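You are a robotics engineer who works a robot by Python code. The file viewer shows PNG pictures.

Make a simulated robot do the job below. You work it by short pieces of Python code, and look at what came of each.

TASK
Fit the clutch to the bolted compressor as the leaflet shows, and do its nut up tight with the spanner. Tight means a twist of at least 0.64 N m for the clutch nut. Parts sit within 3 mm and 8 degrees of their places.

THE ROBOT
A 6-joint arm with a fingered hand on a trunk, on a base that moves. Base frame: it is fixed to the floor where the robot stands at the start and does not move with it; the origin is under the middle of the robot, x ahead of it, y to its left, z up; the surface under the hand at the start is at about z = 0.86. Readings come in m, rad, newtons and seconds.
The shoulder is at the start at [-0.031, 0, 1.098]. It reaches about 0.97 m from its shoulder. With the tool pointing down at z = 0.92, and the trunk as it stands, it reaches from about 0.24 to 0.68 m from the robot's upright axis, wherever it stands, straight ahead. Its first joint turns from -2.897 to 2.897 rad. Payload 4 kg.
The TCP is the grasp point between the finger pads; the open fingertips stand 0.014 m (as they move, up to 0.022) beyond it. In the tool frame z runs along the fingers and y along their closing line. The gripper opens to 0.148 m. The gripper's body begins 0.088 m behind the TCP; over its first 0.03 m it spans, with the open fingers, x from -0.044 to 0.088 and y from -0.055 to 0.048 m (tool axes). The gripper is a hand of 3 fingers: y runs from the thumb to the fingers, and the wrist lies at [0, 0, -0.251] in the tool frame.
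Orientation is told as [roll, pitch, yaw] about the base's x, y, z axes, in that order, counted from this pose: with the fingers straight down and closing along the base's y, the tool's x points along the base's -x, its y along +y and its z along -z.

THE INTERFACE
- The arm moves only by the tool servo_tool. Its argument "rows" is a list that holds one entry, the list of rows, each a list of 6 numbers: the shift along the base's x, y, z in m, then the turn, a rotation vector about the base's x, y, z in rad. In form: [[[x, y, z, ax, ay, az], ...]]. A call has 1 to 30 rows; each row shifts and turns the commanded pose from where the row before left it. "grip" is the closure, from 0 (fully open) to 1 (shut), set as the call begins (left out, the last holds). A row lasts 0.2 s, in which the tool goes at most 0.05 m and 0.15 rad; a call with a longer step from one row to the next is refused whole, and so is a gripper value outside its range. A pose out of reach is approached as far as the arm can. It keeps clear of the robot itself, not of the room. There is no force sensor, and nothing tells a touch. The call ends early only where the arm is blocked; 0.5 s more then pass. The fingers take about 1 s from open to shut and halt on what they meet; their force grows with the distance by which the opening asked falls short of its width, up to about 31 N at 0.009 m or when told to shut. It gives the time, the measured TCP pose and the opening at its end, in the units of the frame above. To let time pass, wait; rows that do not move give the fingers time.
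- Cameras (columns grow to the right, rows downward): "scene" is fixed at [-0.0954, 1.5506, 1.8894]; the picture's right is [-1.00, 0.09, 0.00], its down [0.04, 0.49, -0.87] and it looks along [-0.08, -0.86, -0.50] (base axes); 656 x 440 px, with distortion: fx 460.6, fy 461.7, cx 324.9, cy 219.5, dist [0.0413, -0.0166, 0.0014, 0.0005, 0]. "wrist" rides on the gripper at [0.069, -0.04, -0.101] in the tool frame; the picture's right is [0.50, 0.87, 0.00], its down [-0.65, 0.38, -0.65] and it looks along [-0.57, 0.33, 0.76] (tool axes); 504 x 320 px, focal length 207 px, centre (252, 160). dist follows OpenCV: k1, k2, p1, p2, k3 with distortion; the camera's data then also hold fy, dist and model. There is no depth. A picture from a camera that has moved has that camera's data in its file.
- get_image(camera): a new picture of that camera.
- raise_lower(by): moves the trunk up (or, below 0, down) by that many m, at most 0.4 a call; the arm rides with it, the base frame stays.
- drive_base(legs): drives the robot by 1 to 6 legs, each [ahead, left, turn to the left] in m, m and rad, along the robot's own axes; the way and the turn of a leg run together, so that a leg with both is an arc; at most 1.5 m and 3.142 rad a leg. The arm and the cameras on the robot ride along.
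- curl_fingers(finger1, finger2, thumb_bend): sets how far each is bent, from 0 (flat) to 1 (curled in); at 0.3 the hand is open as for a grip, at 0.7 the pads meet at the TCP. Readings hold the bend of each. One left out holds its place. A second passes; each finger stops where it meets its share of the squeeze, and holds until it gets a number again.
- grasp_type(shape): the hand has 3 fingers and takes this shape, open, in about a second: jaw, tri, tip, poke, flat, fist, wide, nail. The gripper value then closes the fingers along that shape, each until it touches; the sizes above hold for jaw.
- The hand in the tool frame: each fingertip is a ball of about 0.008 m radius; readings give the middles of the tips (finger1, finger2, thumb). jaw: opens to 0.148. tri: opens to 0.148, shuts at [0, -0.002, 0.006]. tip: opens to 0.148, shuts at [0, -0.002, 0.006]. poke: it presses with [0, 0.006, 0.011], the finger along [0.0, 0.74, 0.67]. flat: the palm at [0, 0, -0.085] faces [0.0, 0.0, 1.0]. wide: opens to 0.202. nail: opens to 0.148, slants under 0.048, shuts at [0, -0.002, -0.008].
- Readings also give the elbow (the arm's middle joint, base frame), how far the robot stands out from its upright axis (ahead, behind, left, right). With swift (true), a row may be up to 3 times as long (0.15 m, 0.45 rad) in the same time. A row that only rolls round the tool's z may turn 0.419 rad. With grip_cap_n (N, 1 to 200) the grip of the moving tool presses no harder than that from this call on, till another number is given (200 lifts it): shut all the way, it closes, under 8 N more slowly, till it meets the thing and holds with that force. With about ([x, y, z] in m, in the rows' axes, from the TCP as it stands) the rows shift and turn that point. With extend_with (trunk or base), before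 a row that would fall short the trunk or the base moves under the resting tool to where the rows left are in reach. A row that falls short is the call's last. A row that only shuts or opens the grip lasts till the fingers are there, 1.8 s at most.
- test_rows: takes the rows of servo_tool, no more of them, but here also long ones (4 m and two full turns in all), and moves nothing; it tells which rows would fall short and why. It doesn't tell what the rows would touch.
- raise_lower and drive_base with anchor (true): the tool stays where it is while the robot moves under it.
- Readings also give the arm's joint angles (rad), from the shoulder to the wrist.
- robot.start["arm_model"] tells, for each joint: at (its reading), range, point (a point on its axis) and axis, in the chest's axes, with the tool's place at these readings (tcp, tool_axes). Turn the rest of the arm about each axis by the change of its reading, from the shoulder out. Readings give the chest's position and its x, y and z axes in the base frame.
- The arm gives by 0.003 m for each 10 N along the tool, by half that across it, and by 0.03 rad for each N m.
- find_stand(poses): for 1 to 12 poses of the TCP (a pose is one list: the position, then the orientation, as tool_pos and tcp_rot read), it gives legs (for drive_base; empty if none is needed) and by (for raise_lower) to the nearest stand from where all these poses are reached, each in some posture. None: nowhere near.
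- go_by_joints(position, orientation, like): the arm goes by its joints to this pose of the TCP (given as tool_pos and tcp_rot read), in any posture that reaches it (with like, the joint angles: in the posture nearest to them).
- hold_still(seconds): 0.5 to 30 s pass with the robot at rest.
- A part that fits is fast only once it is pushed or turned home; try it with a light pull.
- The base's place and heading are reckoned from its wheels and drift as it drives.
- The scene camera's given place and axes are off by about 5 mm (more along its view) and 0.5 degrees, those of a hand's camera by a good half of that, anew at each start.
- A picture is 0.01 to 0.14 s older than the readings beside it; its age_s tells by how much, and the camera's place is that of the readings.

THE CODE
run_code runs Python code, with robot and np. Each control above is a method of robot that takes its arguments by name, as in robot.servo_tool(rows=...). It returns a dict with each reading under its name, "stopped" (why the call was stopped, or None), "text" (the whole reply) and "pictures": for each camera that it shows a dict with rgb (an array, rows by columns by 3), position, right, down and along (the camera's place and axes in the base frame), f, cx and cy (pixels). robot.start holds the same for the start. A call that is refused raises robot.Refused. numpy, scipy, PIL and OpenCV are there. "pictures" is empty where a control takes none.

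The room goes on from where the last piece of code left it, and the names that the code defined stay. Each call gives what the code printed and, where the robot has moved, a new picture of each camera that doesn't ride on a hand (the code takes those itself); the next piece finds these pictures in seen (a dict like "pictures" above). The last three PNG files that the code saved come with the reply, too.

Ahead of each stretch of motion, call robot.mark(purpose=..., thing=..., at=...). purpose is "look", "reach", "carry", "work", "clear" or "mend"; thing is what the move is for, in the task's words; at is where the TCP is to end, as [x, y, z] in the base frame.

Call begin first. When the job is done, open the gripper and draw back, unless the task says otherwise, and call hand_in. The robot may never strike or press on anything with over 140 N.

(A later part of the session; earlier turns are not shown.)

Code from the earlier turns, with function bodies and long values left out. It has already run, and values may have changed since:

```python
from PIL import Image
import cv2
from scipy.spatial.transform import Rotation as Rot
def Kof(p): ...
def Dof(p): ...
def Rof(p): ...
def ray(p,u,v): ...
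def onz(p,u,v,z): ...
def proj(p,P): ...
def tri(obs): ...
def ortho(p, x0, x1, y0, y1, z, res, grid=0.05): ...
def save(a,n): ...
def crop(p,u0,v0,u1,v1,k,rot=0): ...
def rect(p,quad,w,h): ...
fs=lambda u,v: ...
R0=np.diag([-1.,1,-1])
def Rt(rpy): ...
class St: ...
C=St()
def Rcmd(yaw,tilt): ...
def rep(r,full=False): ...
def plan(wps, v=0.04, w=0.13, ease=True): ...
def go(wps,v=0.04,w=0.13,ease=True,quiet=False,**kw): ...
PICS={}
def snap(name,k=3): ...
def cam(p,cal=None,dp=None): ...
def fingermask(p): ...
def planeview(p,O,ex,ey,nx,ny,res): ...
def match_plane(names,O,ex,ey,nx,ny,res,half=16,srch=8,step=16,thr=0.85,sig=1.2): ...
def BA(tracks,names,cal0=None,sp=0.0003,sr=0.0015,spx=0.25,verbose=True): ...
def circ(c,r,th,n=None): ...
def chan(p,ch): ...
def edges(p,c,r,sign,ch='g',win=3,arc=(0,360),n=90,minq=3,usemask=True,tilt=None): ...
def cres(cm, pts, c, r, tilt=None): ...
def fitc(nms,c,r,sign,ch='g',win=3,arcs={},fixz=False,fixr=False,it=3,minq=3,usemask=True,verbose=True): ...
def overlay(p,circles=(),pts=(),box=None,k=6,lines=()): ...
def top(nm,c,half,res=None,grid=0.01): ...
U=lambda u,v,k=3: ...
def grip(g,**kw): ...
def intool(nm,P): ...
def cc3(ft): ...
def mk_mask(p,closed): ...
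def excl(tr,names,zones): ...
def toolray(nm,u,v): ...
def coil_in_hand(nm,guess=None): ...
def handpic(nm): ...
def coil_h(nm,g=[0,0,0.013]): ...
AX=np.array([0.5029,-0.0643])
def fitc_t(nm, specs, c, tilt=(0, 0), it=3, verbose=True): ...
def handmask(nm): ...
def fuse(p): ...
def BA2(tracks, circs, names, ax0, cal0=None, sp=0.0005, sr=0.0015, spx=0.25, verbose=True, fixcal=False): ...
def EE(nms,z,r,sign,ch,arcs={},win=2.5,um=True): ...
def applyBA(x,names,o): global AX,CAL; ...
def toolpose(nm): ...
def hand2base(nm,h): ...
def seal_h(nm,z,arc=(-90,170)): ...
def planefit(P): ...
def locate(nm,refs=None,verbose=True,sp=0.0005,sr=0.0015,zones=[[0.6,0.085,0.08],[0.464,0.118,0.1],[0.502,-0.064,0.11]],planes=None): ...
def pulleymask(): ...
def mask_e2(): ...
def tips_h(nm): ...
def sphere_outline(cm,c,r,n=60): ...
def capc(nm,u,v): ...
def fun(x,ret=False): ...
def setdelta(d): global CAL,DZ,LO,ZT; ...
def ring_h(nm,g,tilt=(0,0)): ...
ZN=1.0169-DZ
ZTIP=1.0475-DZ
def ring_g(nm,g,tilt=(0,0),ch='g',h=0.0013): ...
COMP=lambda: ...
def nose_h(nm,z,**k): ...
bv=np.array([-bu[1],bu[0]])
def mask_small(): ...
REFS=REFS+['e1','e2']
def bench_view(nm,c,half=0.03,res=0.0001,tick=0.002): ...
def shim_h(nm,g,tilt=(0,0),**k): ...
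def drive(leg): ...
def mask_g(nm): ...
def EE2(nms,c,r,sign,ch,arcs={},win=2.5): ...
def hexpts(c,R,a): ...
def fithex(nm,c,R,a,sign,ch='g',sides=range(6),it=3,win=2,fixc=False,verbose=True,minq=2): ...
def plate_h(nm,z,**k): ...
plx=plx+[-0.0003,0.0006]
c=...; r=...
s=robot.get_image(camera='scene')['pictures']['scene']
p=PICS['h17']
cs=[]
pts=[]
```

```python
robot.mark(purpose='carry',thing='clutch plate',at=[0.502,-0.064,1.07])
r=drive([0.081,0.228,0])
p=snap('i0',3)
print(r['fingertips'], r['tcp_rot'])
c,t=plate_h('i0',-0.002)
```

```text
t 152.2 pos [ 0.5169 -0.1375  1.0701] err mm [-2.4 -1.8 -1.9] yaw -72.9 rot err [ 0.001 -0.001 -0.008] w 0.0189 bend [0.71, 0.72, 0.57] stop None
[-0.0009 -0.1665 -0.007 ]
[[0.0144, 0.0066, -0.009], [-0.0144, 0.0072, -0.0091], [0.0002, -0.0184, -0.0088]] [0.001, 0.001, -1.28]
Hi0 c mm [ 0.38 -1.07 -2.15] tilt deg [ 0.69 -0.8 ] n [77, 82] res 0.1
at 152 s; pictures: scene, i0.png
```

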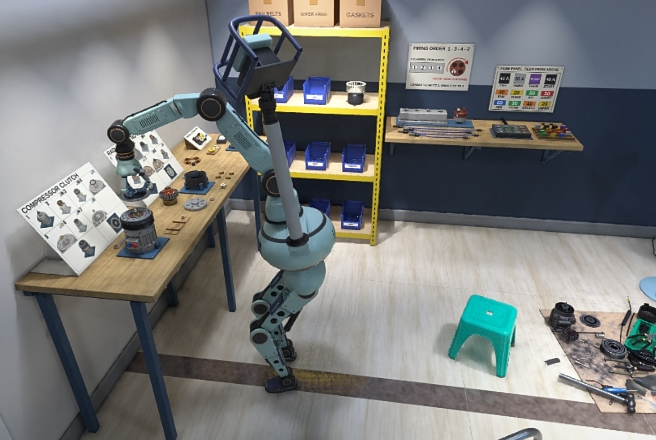

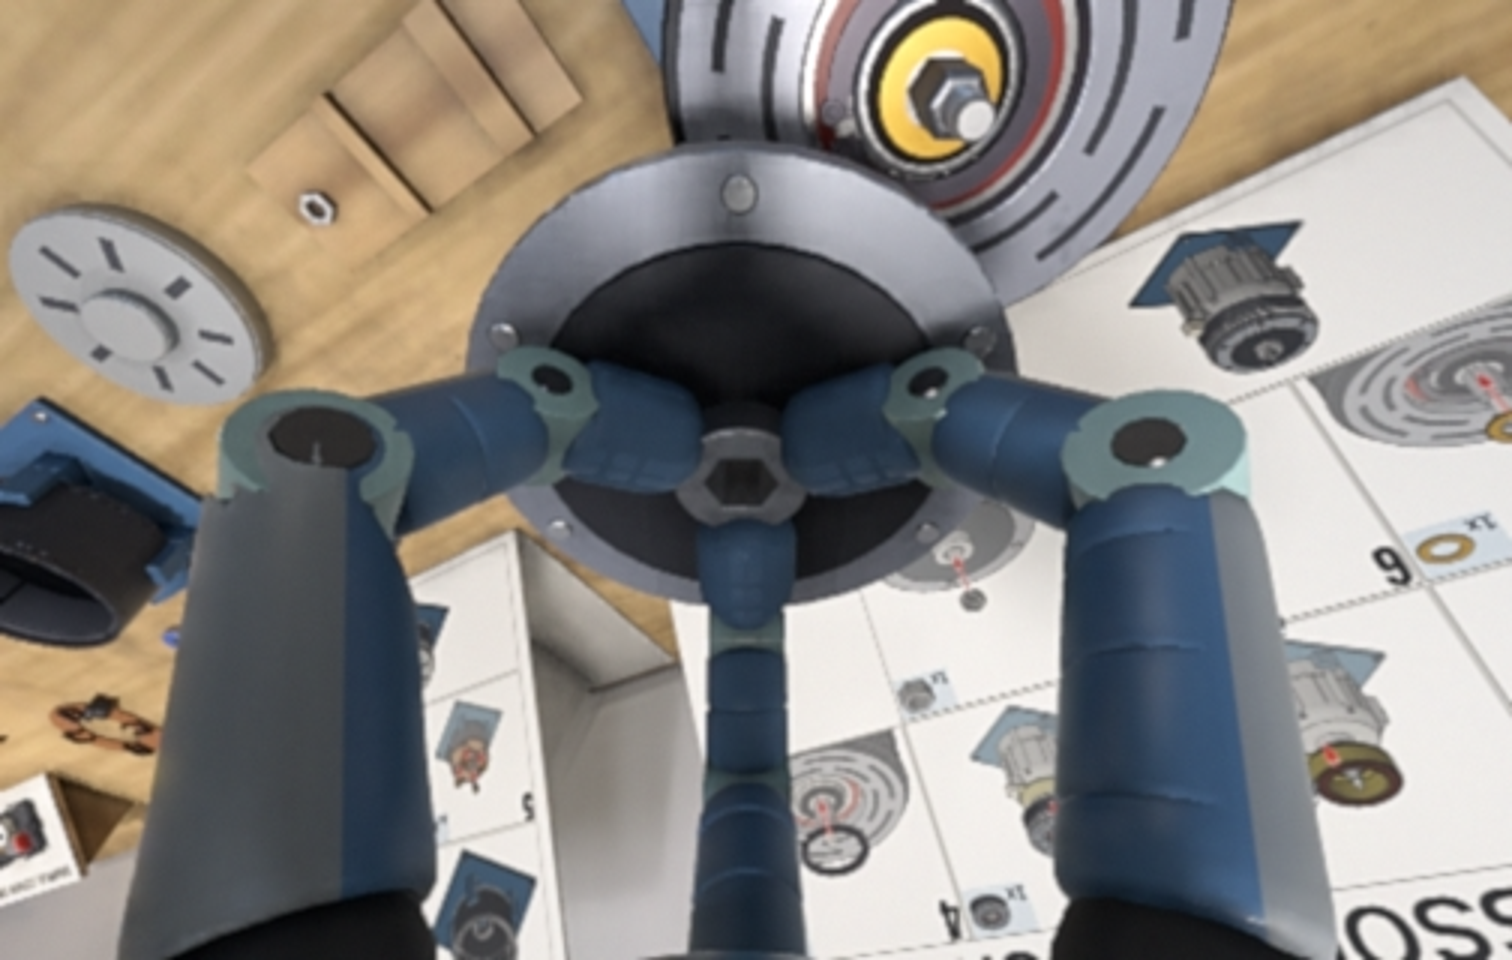

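```python
p=PICS['i0']; fuse(p)
def mask_plate():
    m=mask_small().astype(np.uint8)
    cv2.ellipse(m,(247,126),(96,82),0,0,360,1,-1); return m>0
p['mask']=mask_plate()
p['dp']=np.zeros(6)
save(overlay(p,[(np.r_[AX,1.0126],0.0557),(np.r_[AX,ZN],0.0149),(np.r_[AX,ZTIP],0.004)],[np.r_[AX,ZTIP]],(210,0,420,110),7),'o.png')
T,Rw=locate('i0',sp=0.003,sr=0.006)
print(Rot.from_matrix(Rw@R0).as_rotvec() if False else Rot.from_matrix(Rw@R0.T).as_euler('xyz'), p['rd']['tcp_rot'], p['rd']['tool_pos'])
save(overlay(p,[(np.r_[AX,1.0126],0.0557),(np.r_[AX,ZN],0.0149),(np.r_[AX,ZTIP],0.004)],[np.r_[AX,ZTIP]],(210,0,420,110),7),'o2.png')
```

```text
i0 n 38 med 0.08 dp [-1.94  6.82 -0.15 -0.05  2.53  2.03] sd [0.84 0.67 0.65 3.73 2.41 3.43] TCP [ 0.5148 -0.1308  1.0701] -cmd [-4.5   4.89 -1.87]
[-0.0004  0.0011 -1.2779] [0.001, 0.001, -1.28] [0.5169, -0.1375, 1.0701]
at 152 s; pictures: o.png, o2.png
```

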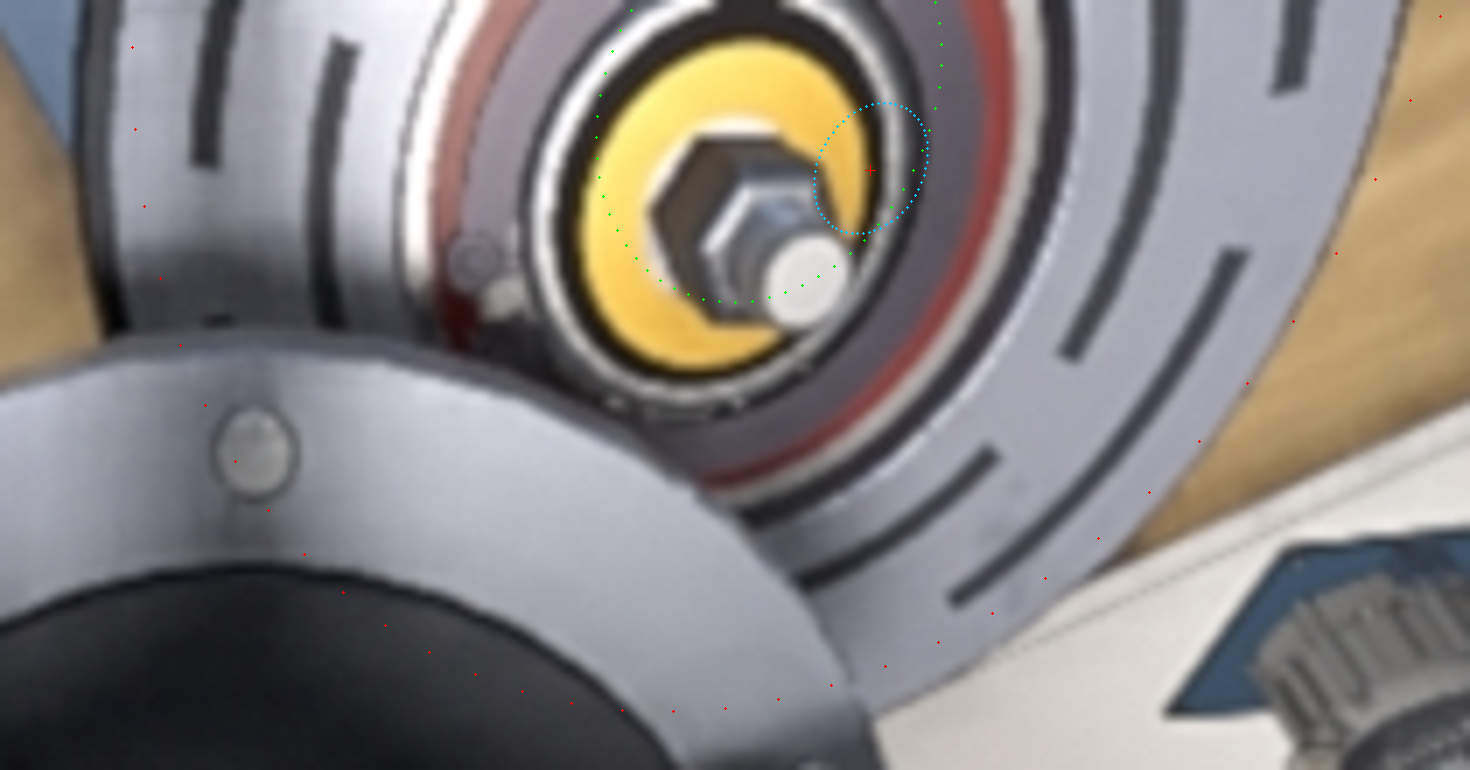

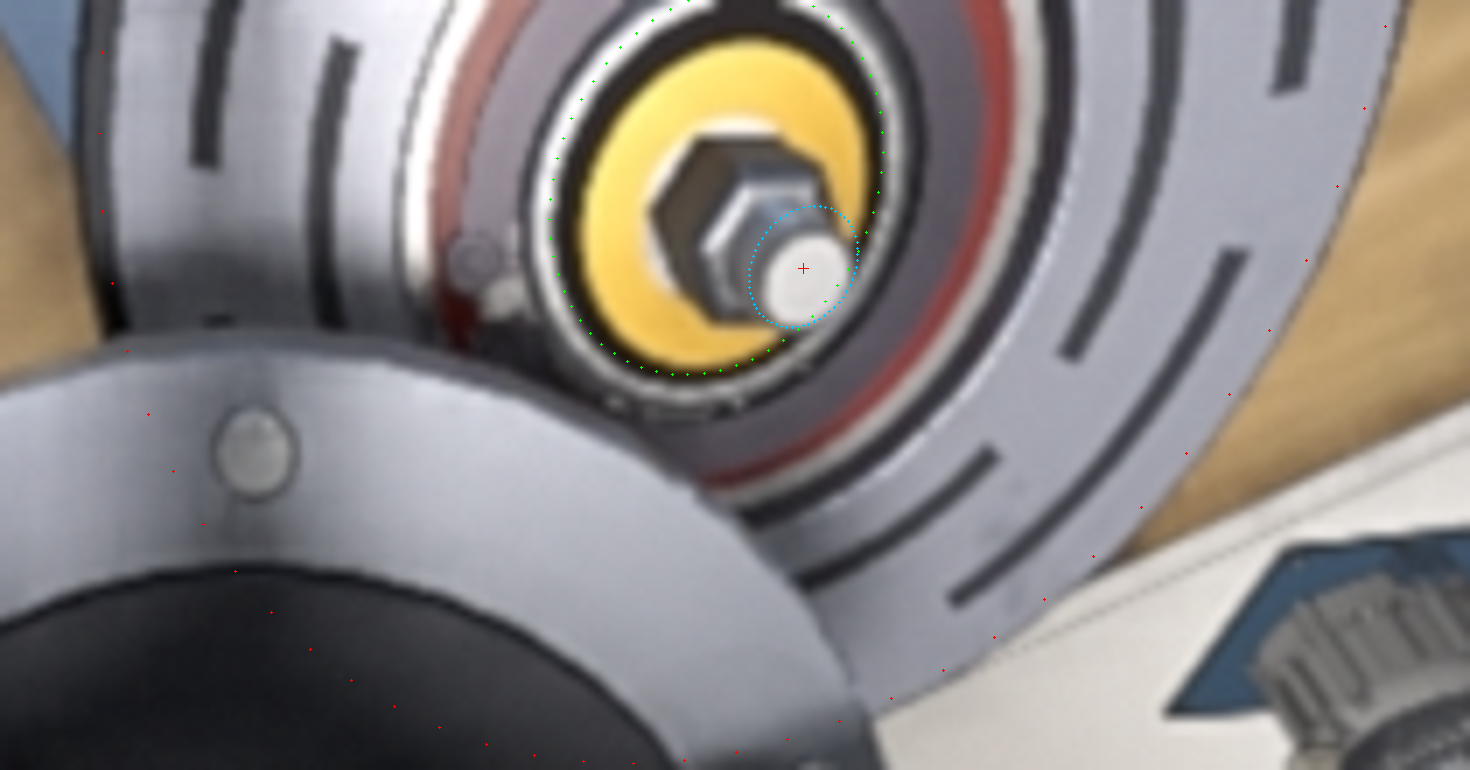

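```python
p=PICS['i0']; dp_map=p['dp'].copy(); p['dp']=np.zeros(6)
c0=onz(cam(p),210+805/7-.5,280/7-.5,ZTIP); print('tip',c0)
c1,r1,_=fitc(['i0'],c0,0.003,-1,fixz=True)
c2,r2,_=fitc(['i0'],np.r_[c0[:2],ZN],0.0149,1,fixz=True)
c3,r3,_=fitc(['i0'],np.r_[c0[:2],ZN+0.002],0.0125,-1,'rg',fixz=True)
c3,r3,_=fitc(['i0'],np.r_[c0[:2],ZN+0.002],0.0125,-1,'g',fixz=True)
c4,r4,_=fitc(['i0'],np.r_[c0[:2],ZN-0.0035],0.0266,-1,'rg',fixz=True)
print(fitc_t('i0',[(0,0.0149,1,'g'),(ZTIP-ZN,r1,-1,'g')],np.r_[c0[:2],ZN]))
hc=fithex('i0',np.r_[c0[:2],1.0285],0.0064,-12.9,-1,sides=[2,3,4])
save(overlay(p,[(c1,r1),(c2,r2),(c3,r3),(c4,r4)],[],(270,0,360,75),14,lines=[hexpts(*hc),hexpts(np.r_[c2[:2],ZN+0.002],0.0066,-12.9)]),'o.png')
print(c0[:2]-AX, c2[:2]-AX)
```

```text
tip [ 0.5052 -0.0715  1.0417]
c [ 0.5053 -0.0715  1.0417] r 0.0030 {'i0': (87, 0.08)}
c [ 0.5055 -0.0714  1.0111] r 0.0150 {'i0': (76, 0.08)}
c [ 0.5055 -0.0716  1.0131] r 0.0128 {'i0': (81, 0.28)}
c [ 0.5057 -0.0716  1.0131] r 0.0126 {'i0': (89, 0.02)}
c [ 0.5057 -0.0712  1.0076] r 0.0269 {'i0': (40, 0.09)}
i0 c mm [ 505.24  -71.51 1011.9 ] tilt deg [ 0.06 -0.32] n [76, 90] res 0.1
(array([ 0.5052, -0.0715,  1.0119]), array([ 0.0011, -0.0057]))
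Traceback (most recent call last):
  File "code81", line 9, in <module>
    hc=fithex('i0',np.r_[c0[:2],1.0285],0.0064,-12.9,-1,sides=[2,3,4])
  File "code67", line 26, in fithex
    s_=least_squares(fun,np.r_[c[:2],R,a],loss='cauchy',f_scale=.15,x_scale=[.001,.001,.001,1]);c[:2]=s_.x[:2];R=s_.x[2];a=s_.x[3]
  File "code67", line 25, in fun
    th=np.radians(x[3]+30+60*I);return np.r_[((Q-x[:2])*np.c_[np.cos(th),np.sin(th)]).sum(1)-x[2]*0.8660254,(x[:2]-c0)*(100 if fixc else .01)]*1000
                                               ~^~~~~~
ValueError: operands could not be broadcast together with shapes (0,) (2,)
at 152 s; pictures: none, as the robot has not moved
```

```python
AX0=AX.copy(); AX2=np.array([0.5054,-0.0715]); OFF=AX2-AX0
for sides in ([0,1,2,3,4,5],[1,2,3]):
  for sg in (1,-1):
    try:
        hc=fithex('i0',np.r_[AX2,ZN+0.002],0.0066,-12.9,sg,sides=sides)
    except Exception as e: print('x')
o1=overlay(p,[(c1,r1),(c2,r2),(c3,r3)],[],(285,5,345,60),16,lines=[hexpts(np.r_[AX2,1.0285],0.0066,-12.9),hexpts(np.r_[AX2,ZN+0.002],0.0066,-12.9)])
save(o1,'o.png')
h=handpic('i0')
hh=fithex(h,np.r_[0.00038,-0.00107,0.0082],0.0071,0,1)
save(overlay(PICS[h],[],[],(215,135,280,185),16,lines=[hexpts(*hh)]),'o2.png')
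```

```text
i0 hex c [ 0.506  -0.0713  1.0131] AF 12.32 mm corner dir -13.8 n 35 res 0.12
i0 hex c [ 0.5058 -0.0712  1.0131] AF 9.76 mm corner dir -13.7 n 32 res 0.05
i0 hex c [ 0.5061 -0.0716  1.0131] AF 12.74 mm corner dir -13.2 n 17 res 0.02
i0 hex c [ 0.5065 -0.0713  1.0131] AF 10.91 mm corner dir -12.6 n 16 res 0.02
Hi0 hex c [ 0.0002 -0.0013  0.0082] AF 12.25 mm corner dir 0.2 n 42 res 0.08
at 152 s; pictures: o.png, o2.png
```

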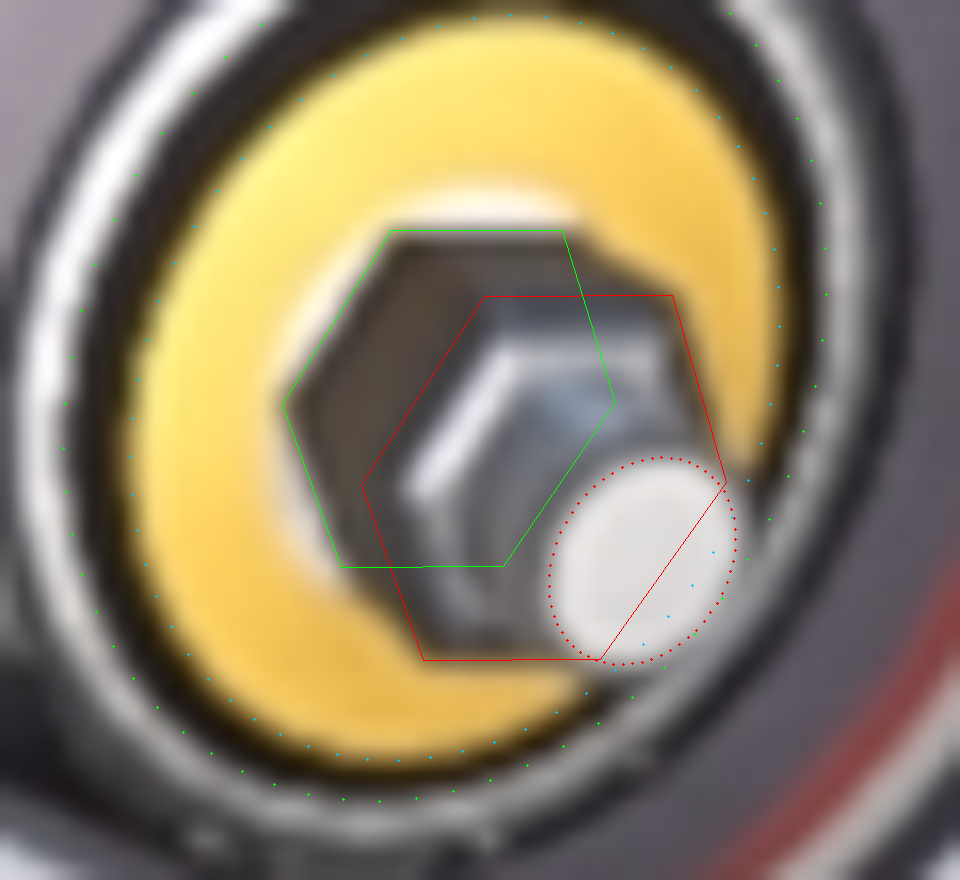

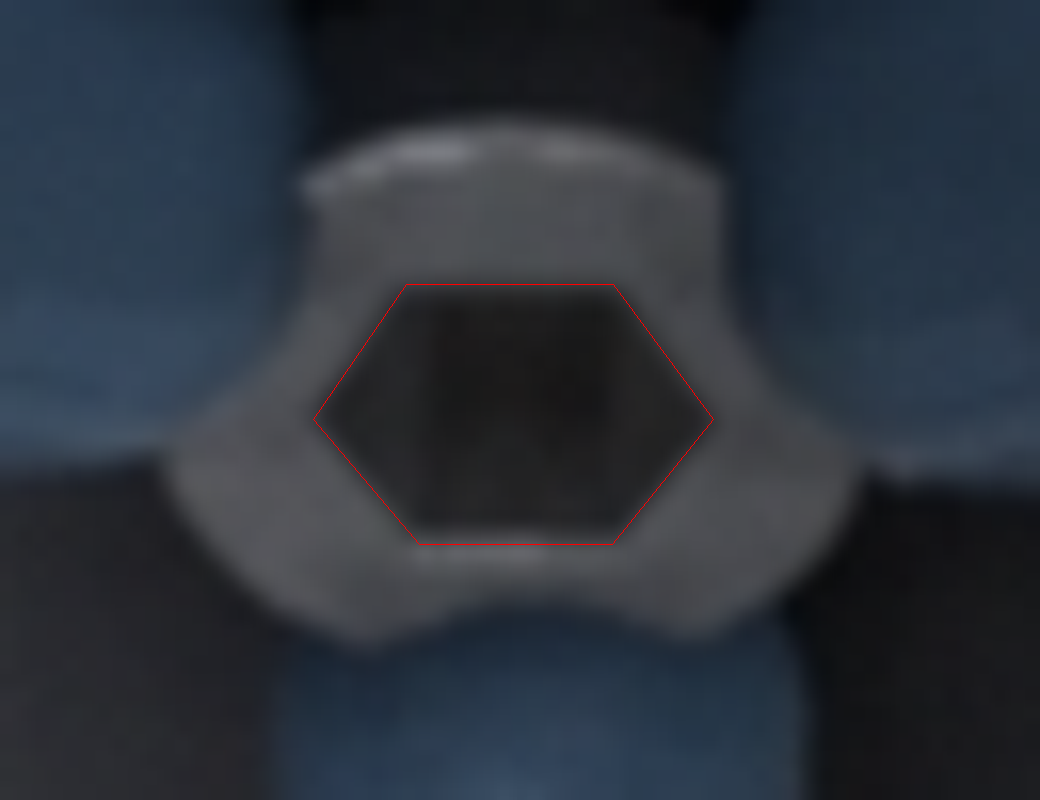

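```python
AX=AX2.copy()
T,Rw=toolpose('i0'); print(T)
C.p=np.array([0.5170,-0.1376,1.0701]); C.yaw=-1.280
robot.mark(purpose='carry',thing='clutch plate',at=[0.5064,-0.0709,1.022])
r=go([([0.5075,-0.078,1.066],-73.3),([0.5062,-0.0713,1.056],-73.3)],v=0.016)
p=snap('i1',3); fuse(p); p['mask']=mask_plate()
c,t=plate_h('i1',-0.002); T,Rw=toolpose('i1'); print(T,'plate centre',hand2base('i1',c), 'AX',AX)
```

```text
[ 0.5168 -0.1376  1.0703]
t 153.9 pos [ 0.5054 -0.0717  1.0558] err mm [-0.8 -0.4 -0.2] yaw -73.3 rot err [-0.001 -0.001 -0.001] w 0.0189 bend [0.71, 0.72, 0.57] stop None
Hi1 c mm [ 0.32 -1.07 -2.15] tilt deg [ 0.68 -0.8 ] n [73, 81] res 0.1
[ 0.5056 -0.0712  1.0561] plate centre [ 0.5047 -0.0718  1.0539] AX [ 0.5054 -0.0715]
at 154 s; pictures: scene, i1.png
```

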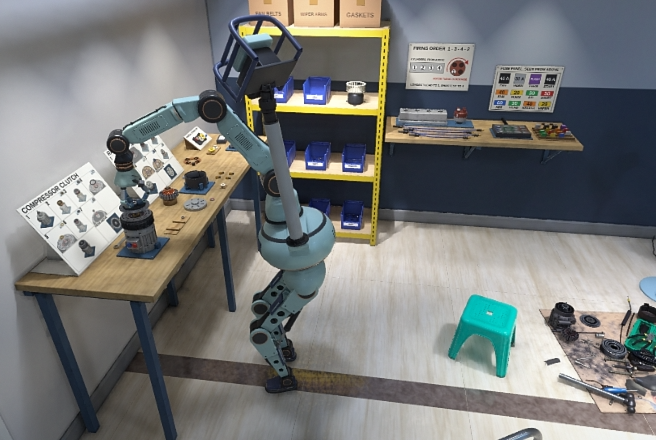

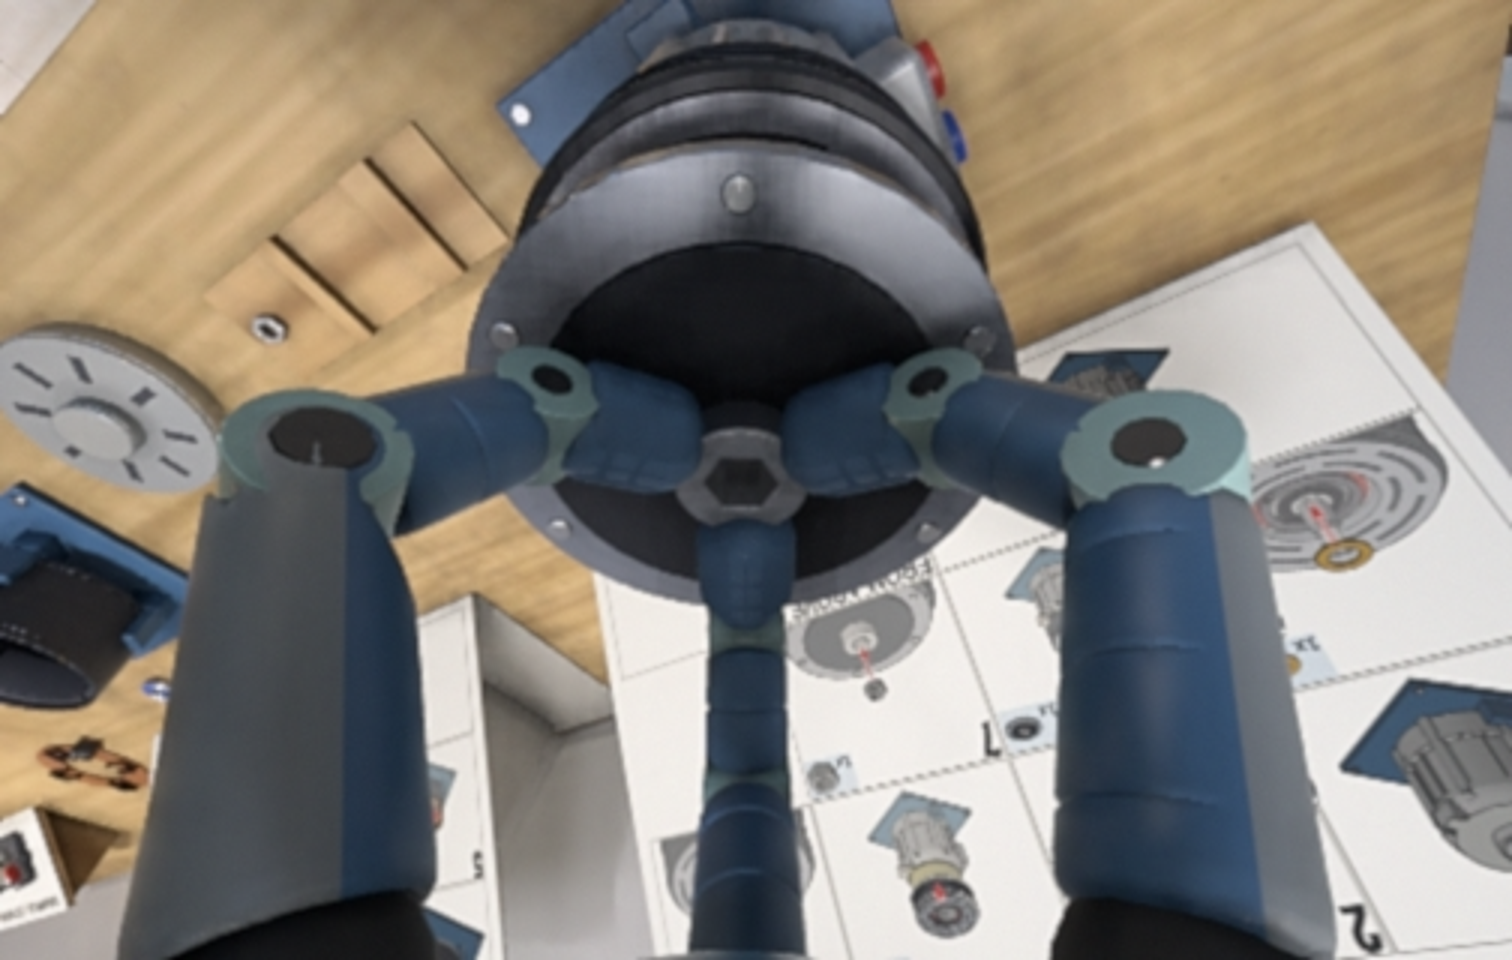

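```python
p=PICS['i1']
m=mask_plate().astype(np.uint8); cv2.ellipse(m,(250,70),(90,75),0,0,360,1,-1); p['mask']=m>0
Tr,_=toolpose('i1')
def locate2(nm,**k):
    # locate in the old map with the prior shifted by the odometry offset; the result is put back in the present frame
    p=PICS[nm]; fuse(p)
    pos=np.array(p['position']).copy(); tp=list(p['rd']['tool_pos']); o3=np.r_[OFF,0]
    p['position']=pos-o3; p['rd']['tool_pos']=(np.array(tp)-o3).tolist(); cm=p['cmd']; p['cmd']=(cm[0]-o3,)+cm[1:]
    try: locate(nm,**k)
    finally: p['position']=pos; p['rd']['tool_pos']=tp; p['cmd']=cm
    return toolpose(nm)
T,Rw=locate2('i1',sp=0.001,sr=0.003); print(T, 'plate',hand2base('i1',c))
PICS['i0']['dp']=np.zeros(6)
T0,_=locate2('i0',sp=0.001,sr=0.003); print(T0)
c2,r2,_=fitc(['i0'],np.r_[AX,ZN],0.0149,1,fixz=True)
c1,r1,_=fitc(['i0'],np.r_[AX,ZTIP],0.003,-1,fixz=True)
cc=fitc(['i1'],np.r_[AX,1.0126],0.0557,-1,arcs={'i1':(95,180)},fixz=True,fixr=True,usemask=False)
save(overlay(p,[(np.r_[AX,1.0126],0.0557)],[],(150,0,350,100),7),'o.png')
```

```text
i1 n 71 med 0.1 dp [ 0.09 -0.2  -0.56  0.31  0.24  4.07] sd [0.24 0.33 0.39 0.93 1.82 1.  ] TCP [ 0.5025 -0.0643  1.0555] -cmd [-0.5  -0.11 -0.49]
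[ 0.5057 -0.0714  1.0555] plate [ 0.5048 -0.072   1.0534]
i0 n 89 med 0.12 dp [ 0.17  0.01 -0.26 -0.79  0.07  3.11] sd [0.21 0.29 0.23 0.8  1.26 0.92] TCP [ 0.5138 -0.1305  1.07  ] -cmd [-2.39 -1.93 -1.98]
[ 0.5169 -0.1376  1.07  ]
c [ 0.5053 -0.0715  1.0111] r 0.0150 {'i0': (75, 0.1)}
c [ 0.5052 -0.0715  1.0417] r 0.0030 {'i0': (87, 0.09)}
c [ 0.5058 -0.0713  1.0126] r 0.0557 {'i1': (90, 0.1)}
at 154 s; pictures: o.png
```

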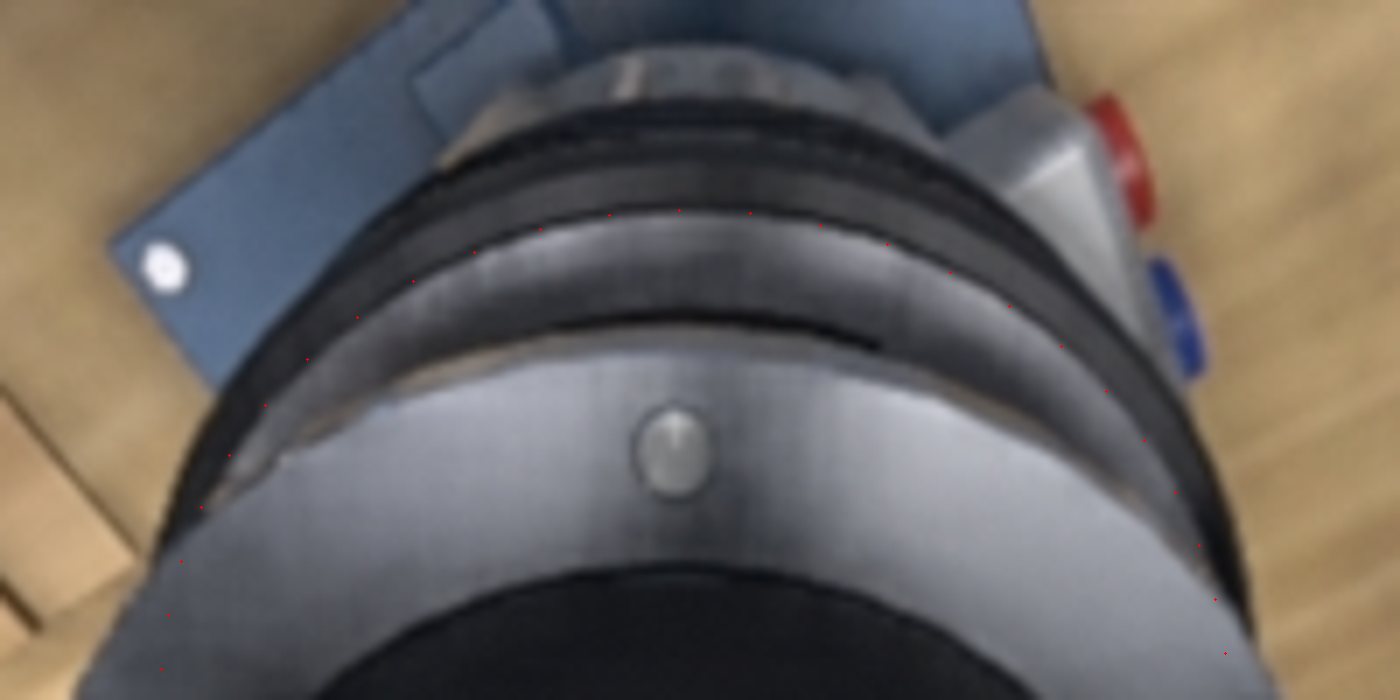

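```python
r=go([([0.5068,-0.0707,1.050],-73.3),([0.5068,-0.0707,1.034],-73.3)],v=0.005)
p=snap('i2',3); fuse(p); p['mask']=PICS['i1']['mask']
c,t=plate_h('i2',-0.002); T,Rw=locate2('i2',sp=0.0006,sr=0.003); print(T,'plate centre',hand2base('i2',c), 'AX',AX)
save(crop(p,205,125,295,195,12),'o.png')
```

```text
t 155.4 pos [ 0.5058 -0.0721  1.0353] err mm [-1.  -1.4  1.3] yaw -73.3 rot err [ 0.001 -0.001 -0.001] w 0.0191 bend [0.71, 0.72, 0.57] stop None
Hi2 c mm [ 0.34 -0.9  -2.08] tilt deg [ 1.1  -0.82] n [75, 81] res 0.1
i2 n 74 med 0.08 dp [ 0.15 -0.14 -0.48 -0.54 -0.3   4.28] sd [0.21 0.27 0.34 0.85 1.57 0.92] TCP [ 0.5033 -0.0642  1.0341] -cmd [-0.31 -0.65  0.14]
[ 0.5065 -0.0713  1.0341] plate centre [ 0.5057 -0.0719  1.0321] AX [ 0.5054 -0.0715]
at 155 s; pictures: scene, i2.png, o.png
```

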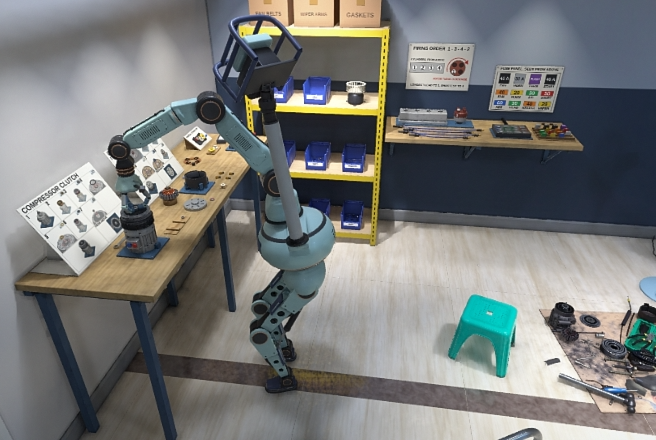

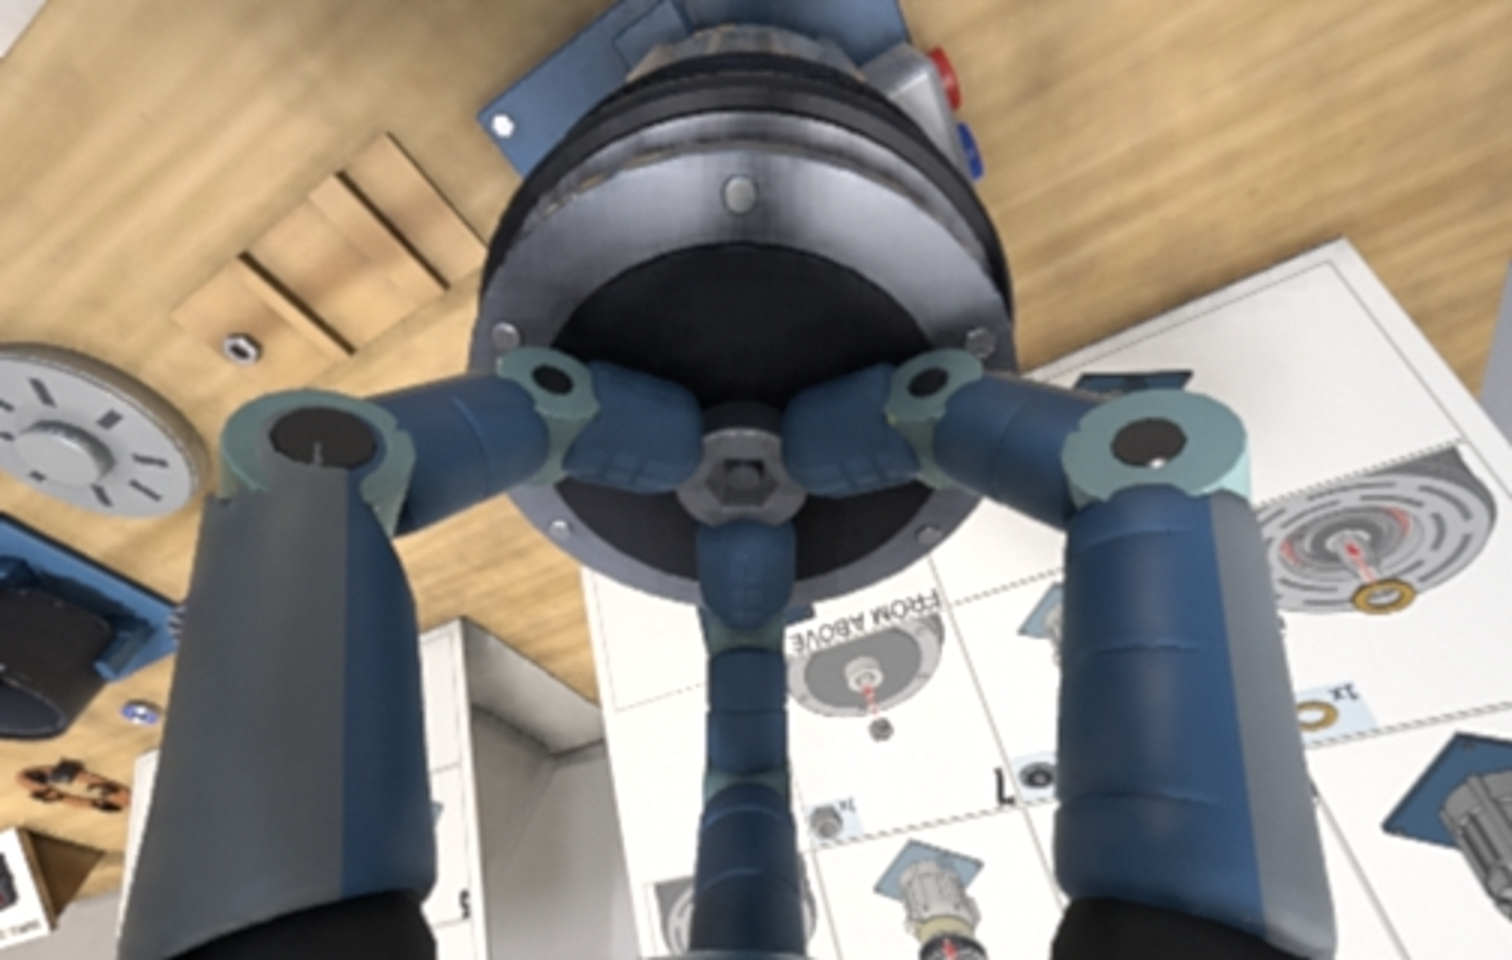

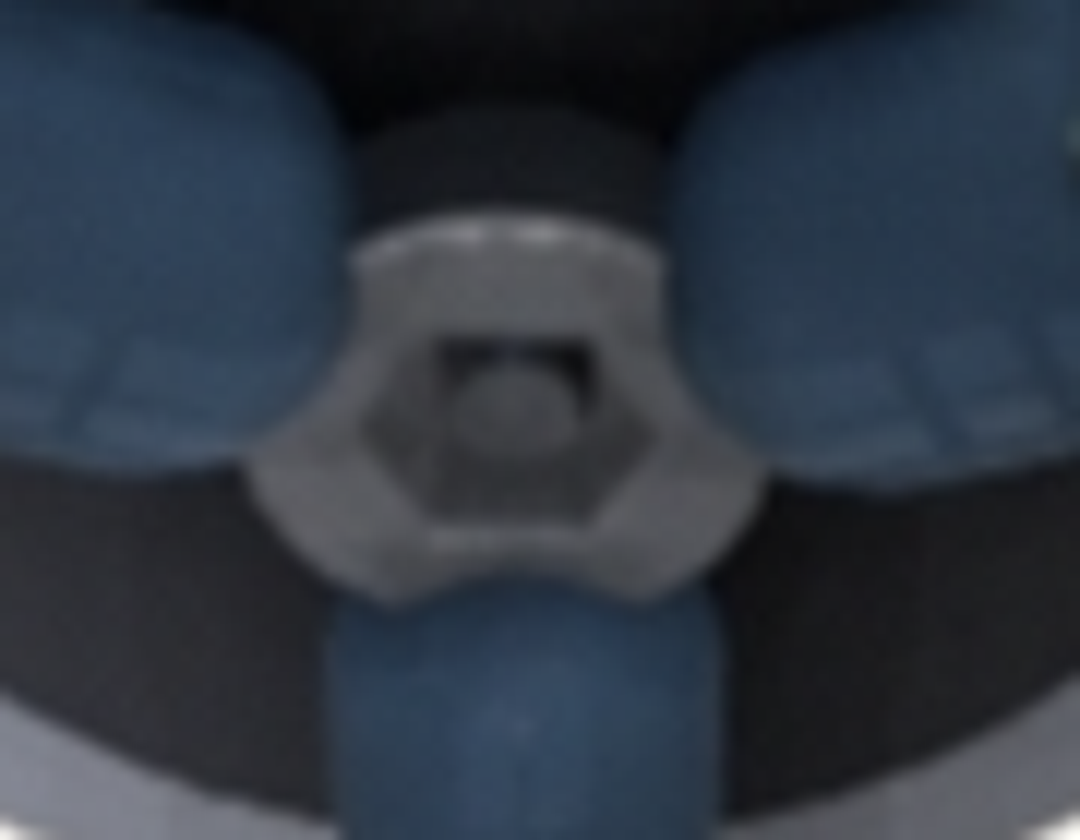

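```python
r=go([([0.5067,-0.0706,1.021],-73.3)],v=0.004)
p=snap('i3',3); fuse(p); p['mask']=PICS['i1']['mask']
c,t=plate_h('i3',-0.002); T,Rw=locate2('i3',sp=0.0006,sr=0.003); print(T,'plate centre',hand2base('i3',c), 'AX',AX); print(r['fingertips'])
save(crop(p,205,125,295,195,12),'o.png')
```

```text
t 156.6 pos [ 0.5062 -0.072   1.022 ] err mm [-0.5 -1.4  1. ] yaw -73.3 rot err [ 0.001 -0.001 -0.001] w 0.0185 bend [0.71, 0.71, 0.58] stop None
Hi3 c mm [ 0.41 -0.63 -2.22] tilt deg [ 0.05 -0.69] n [74, 82] res 0.09
i3 n 71 med 0.1 dp [-0.07 -0.03 -0.44 -0.31 -0.9   4.09] sd [0.22 0.26 0.34 0.88 1.61 0.97] TCP [ 0.5032 -0.0643  1.0226] -cmd [-0.37 -0.85  1.63]
[ 0.5063 -0.0714  1.0226] plate centre [ 0.5059 -0.072   1.0204] AX [ 0.5054 -0.0715]
[[0.0136, 0.0084, -0.0094], [-0.0144, 0.0072, -0.0091], [0.0009, -0.0182, -0.0088]]
at 157 s; pictures: scene, i3.png, o.png
```

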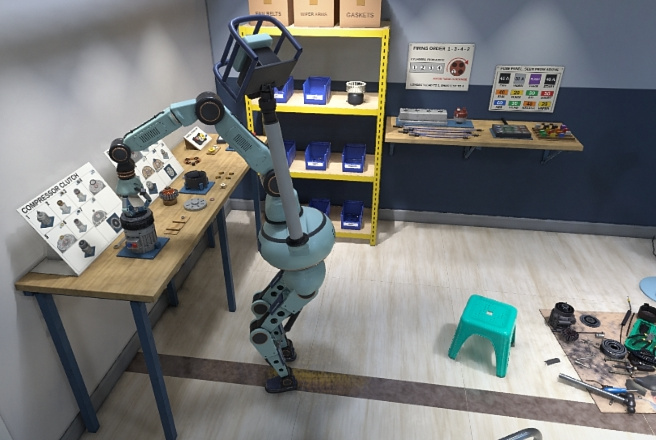

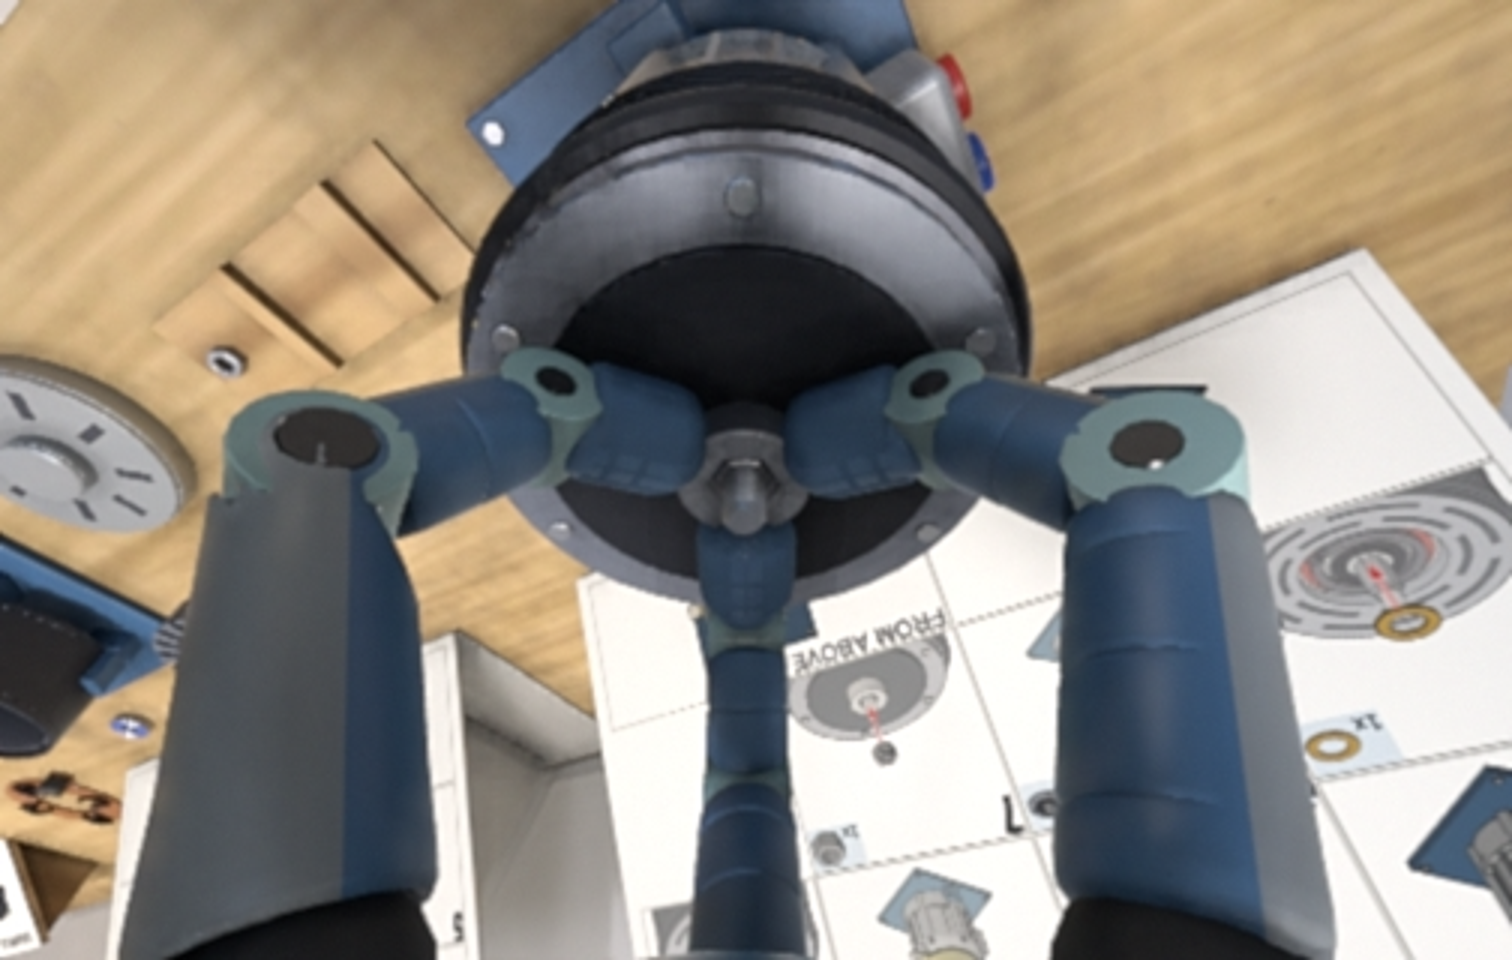

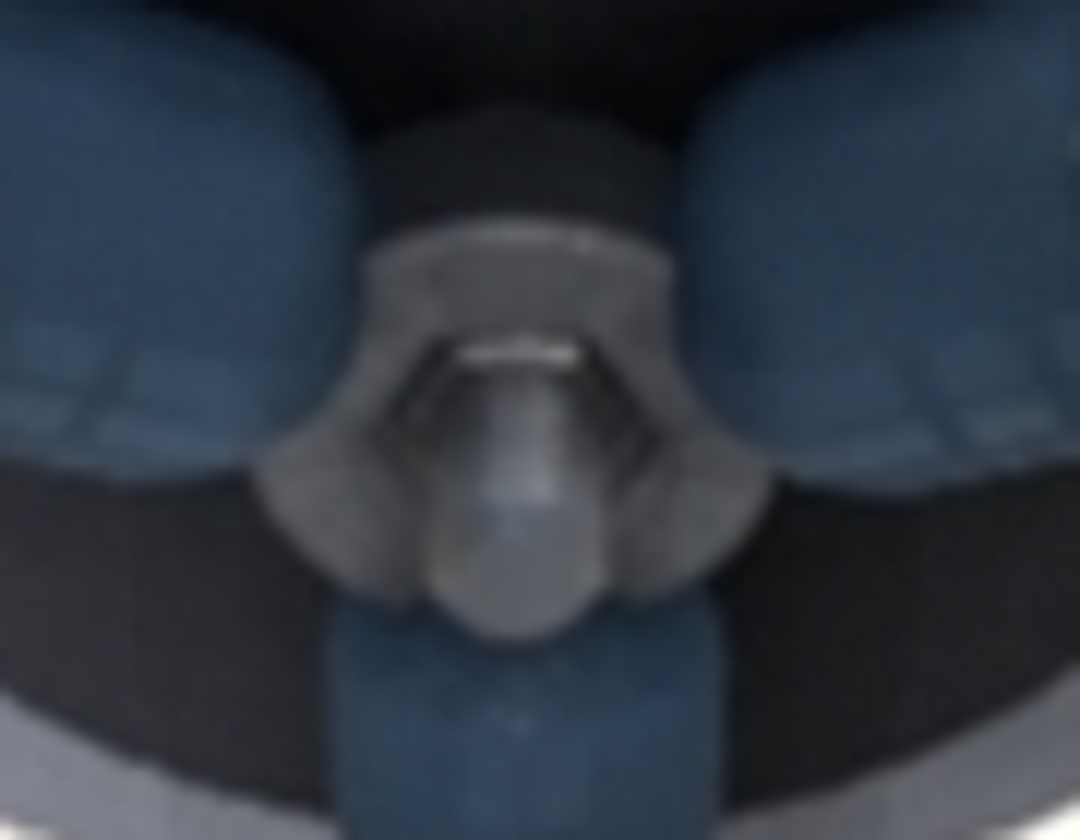

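```python
robot.mark(purpose='work',thing='clutch plate',at=[0.5063,-0.0714,1.021])
r=go([([0.5064,-0.0709,1.0145],-73.3)],v=0.003)
p=snap('i4',3); fuse(p); p['mask']=PICS['i1']['mask']
c,t=plate_h('i4',-0.002); T,Rw=locate2('i4',sp=0.0006,sr=0.003); print(T,'plate centre',hand2base('i4',c), 'AX',AX); print(r['fingertips'])
for n in ('i3','i4'):
    h=handpic(n); cc,_,_=fitc([h],[0.0003,-0.0008,0.019],0.003,0,fixr=True,usemask=False,minq=1)
save(np.vstack([crop(PICS[n],160,15,340,95,7) for n in('i3','i4')]),'o.png')
```

```text
t 157.5 pos [ 0.5061 -0.0715  1.0206] err mm [-0.3 -0.6  6.1] yaw -73.3 rot err [ 0.002 -0.006 -0.003] w 0.0197 bend [0.72, 0.72, 0.57] stop None
Hi4 c mm [ 0.39 -0.63 -1.42] tilt deg [-0.15 -0.72] n [73, 80] res 0.1
i4 n 71 med 0.08 dp [ 0.22  0.03 -0.01 -1.19 -1.2   5.3 ] sd [0.22 0.26 0.34 0.87 1.6  0.97] TCP [ 0.5031 -0.0642  1.0216] -cmd [-0.17 -0.43  7.06]
[ 0.5062 -0.0713  1.0216] plate centre [ 0.5057 -0.0719  1.0201] AX [ 0.5054 -0.0715]
[[0.0136, 0.0084, -0.0094], [-0.0144, 0.0072, -0.0091], [0.0009, -0.0182, -0.0088]]
c [-0.0017 -0.0016  0.0204] r 0.0030 {'Hi3': (76, 0.11)}
c [-0.0173 -0.01    0.0377] r 0.0030 {'Hi4': (75, 0.2)}
at 158 s; pictures: scene, i4.png, o.png
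```

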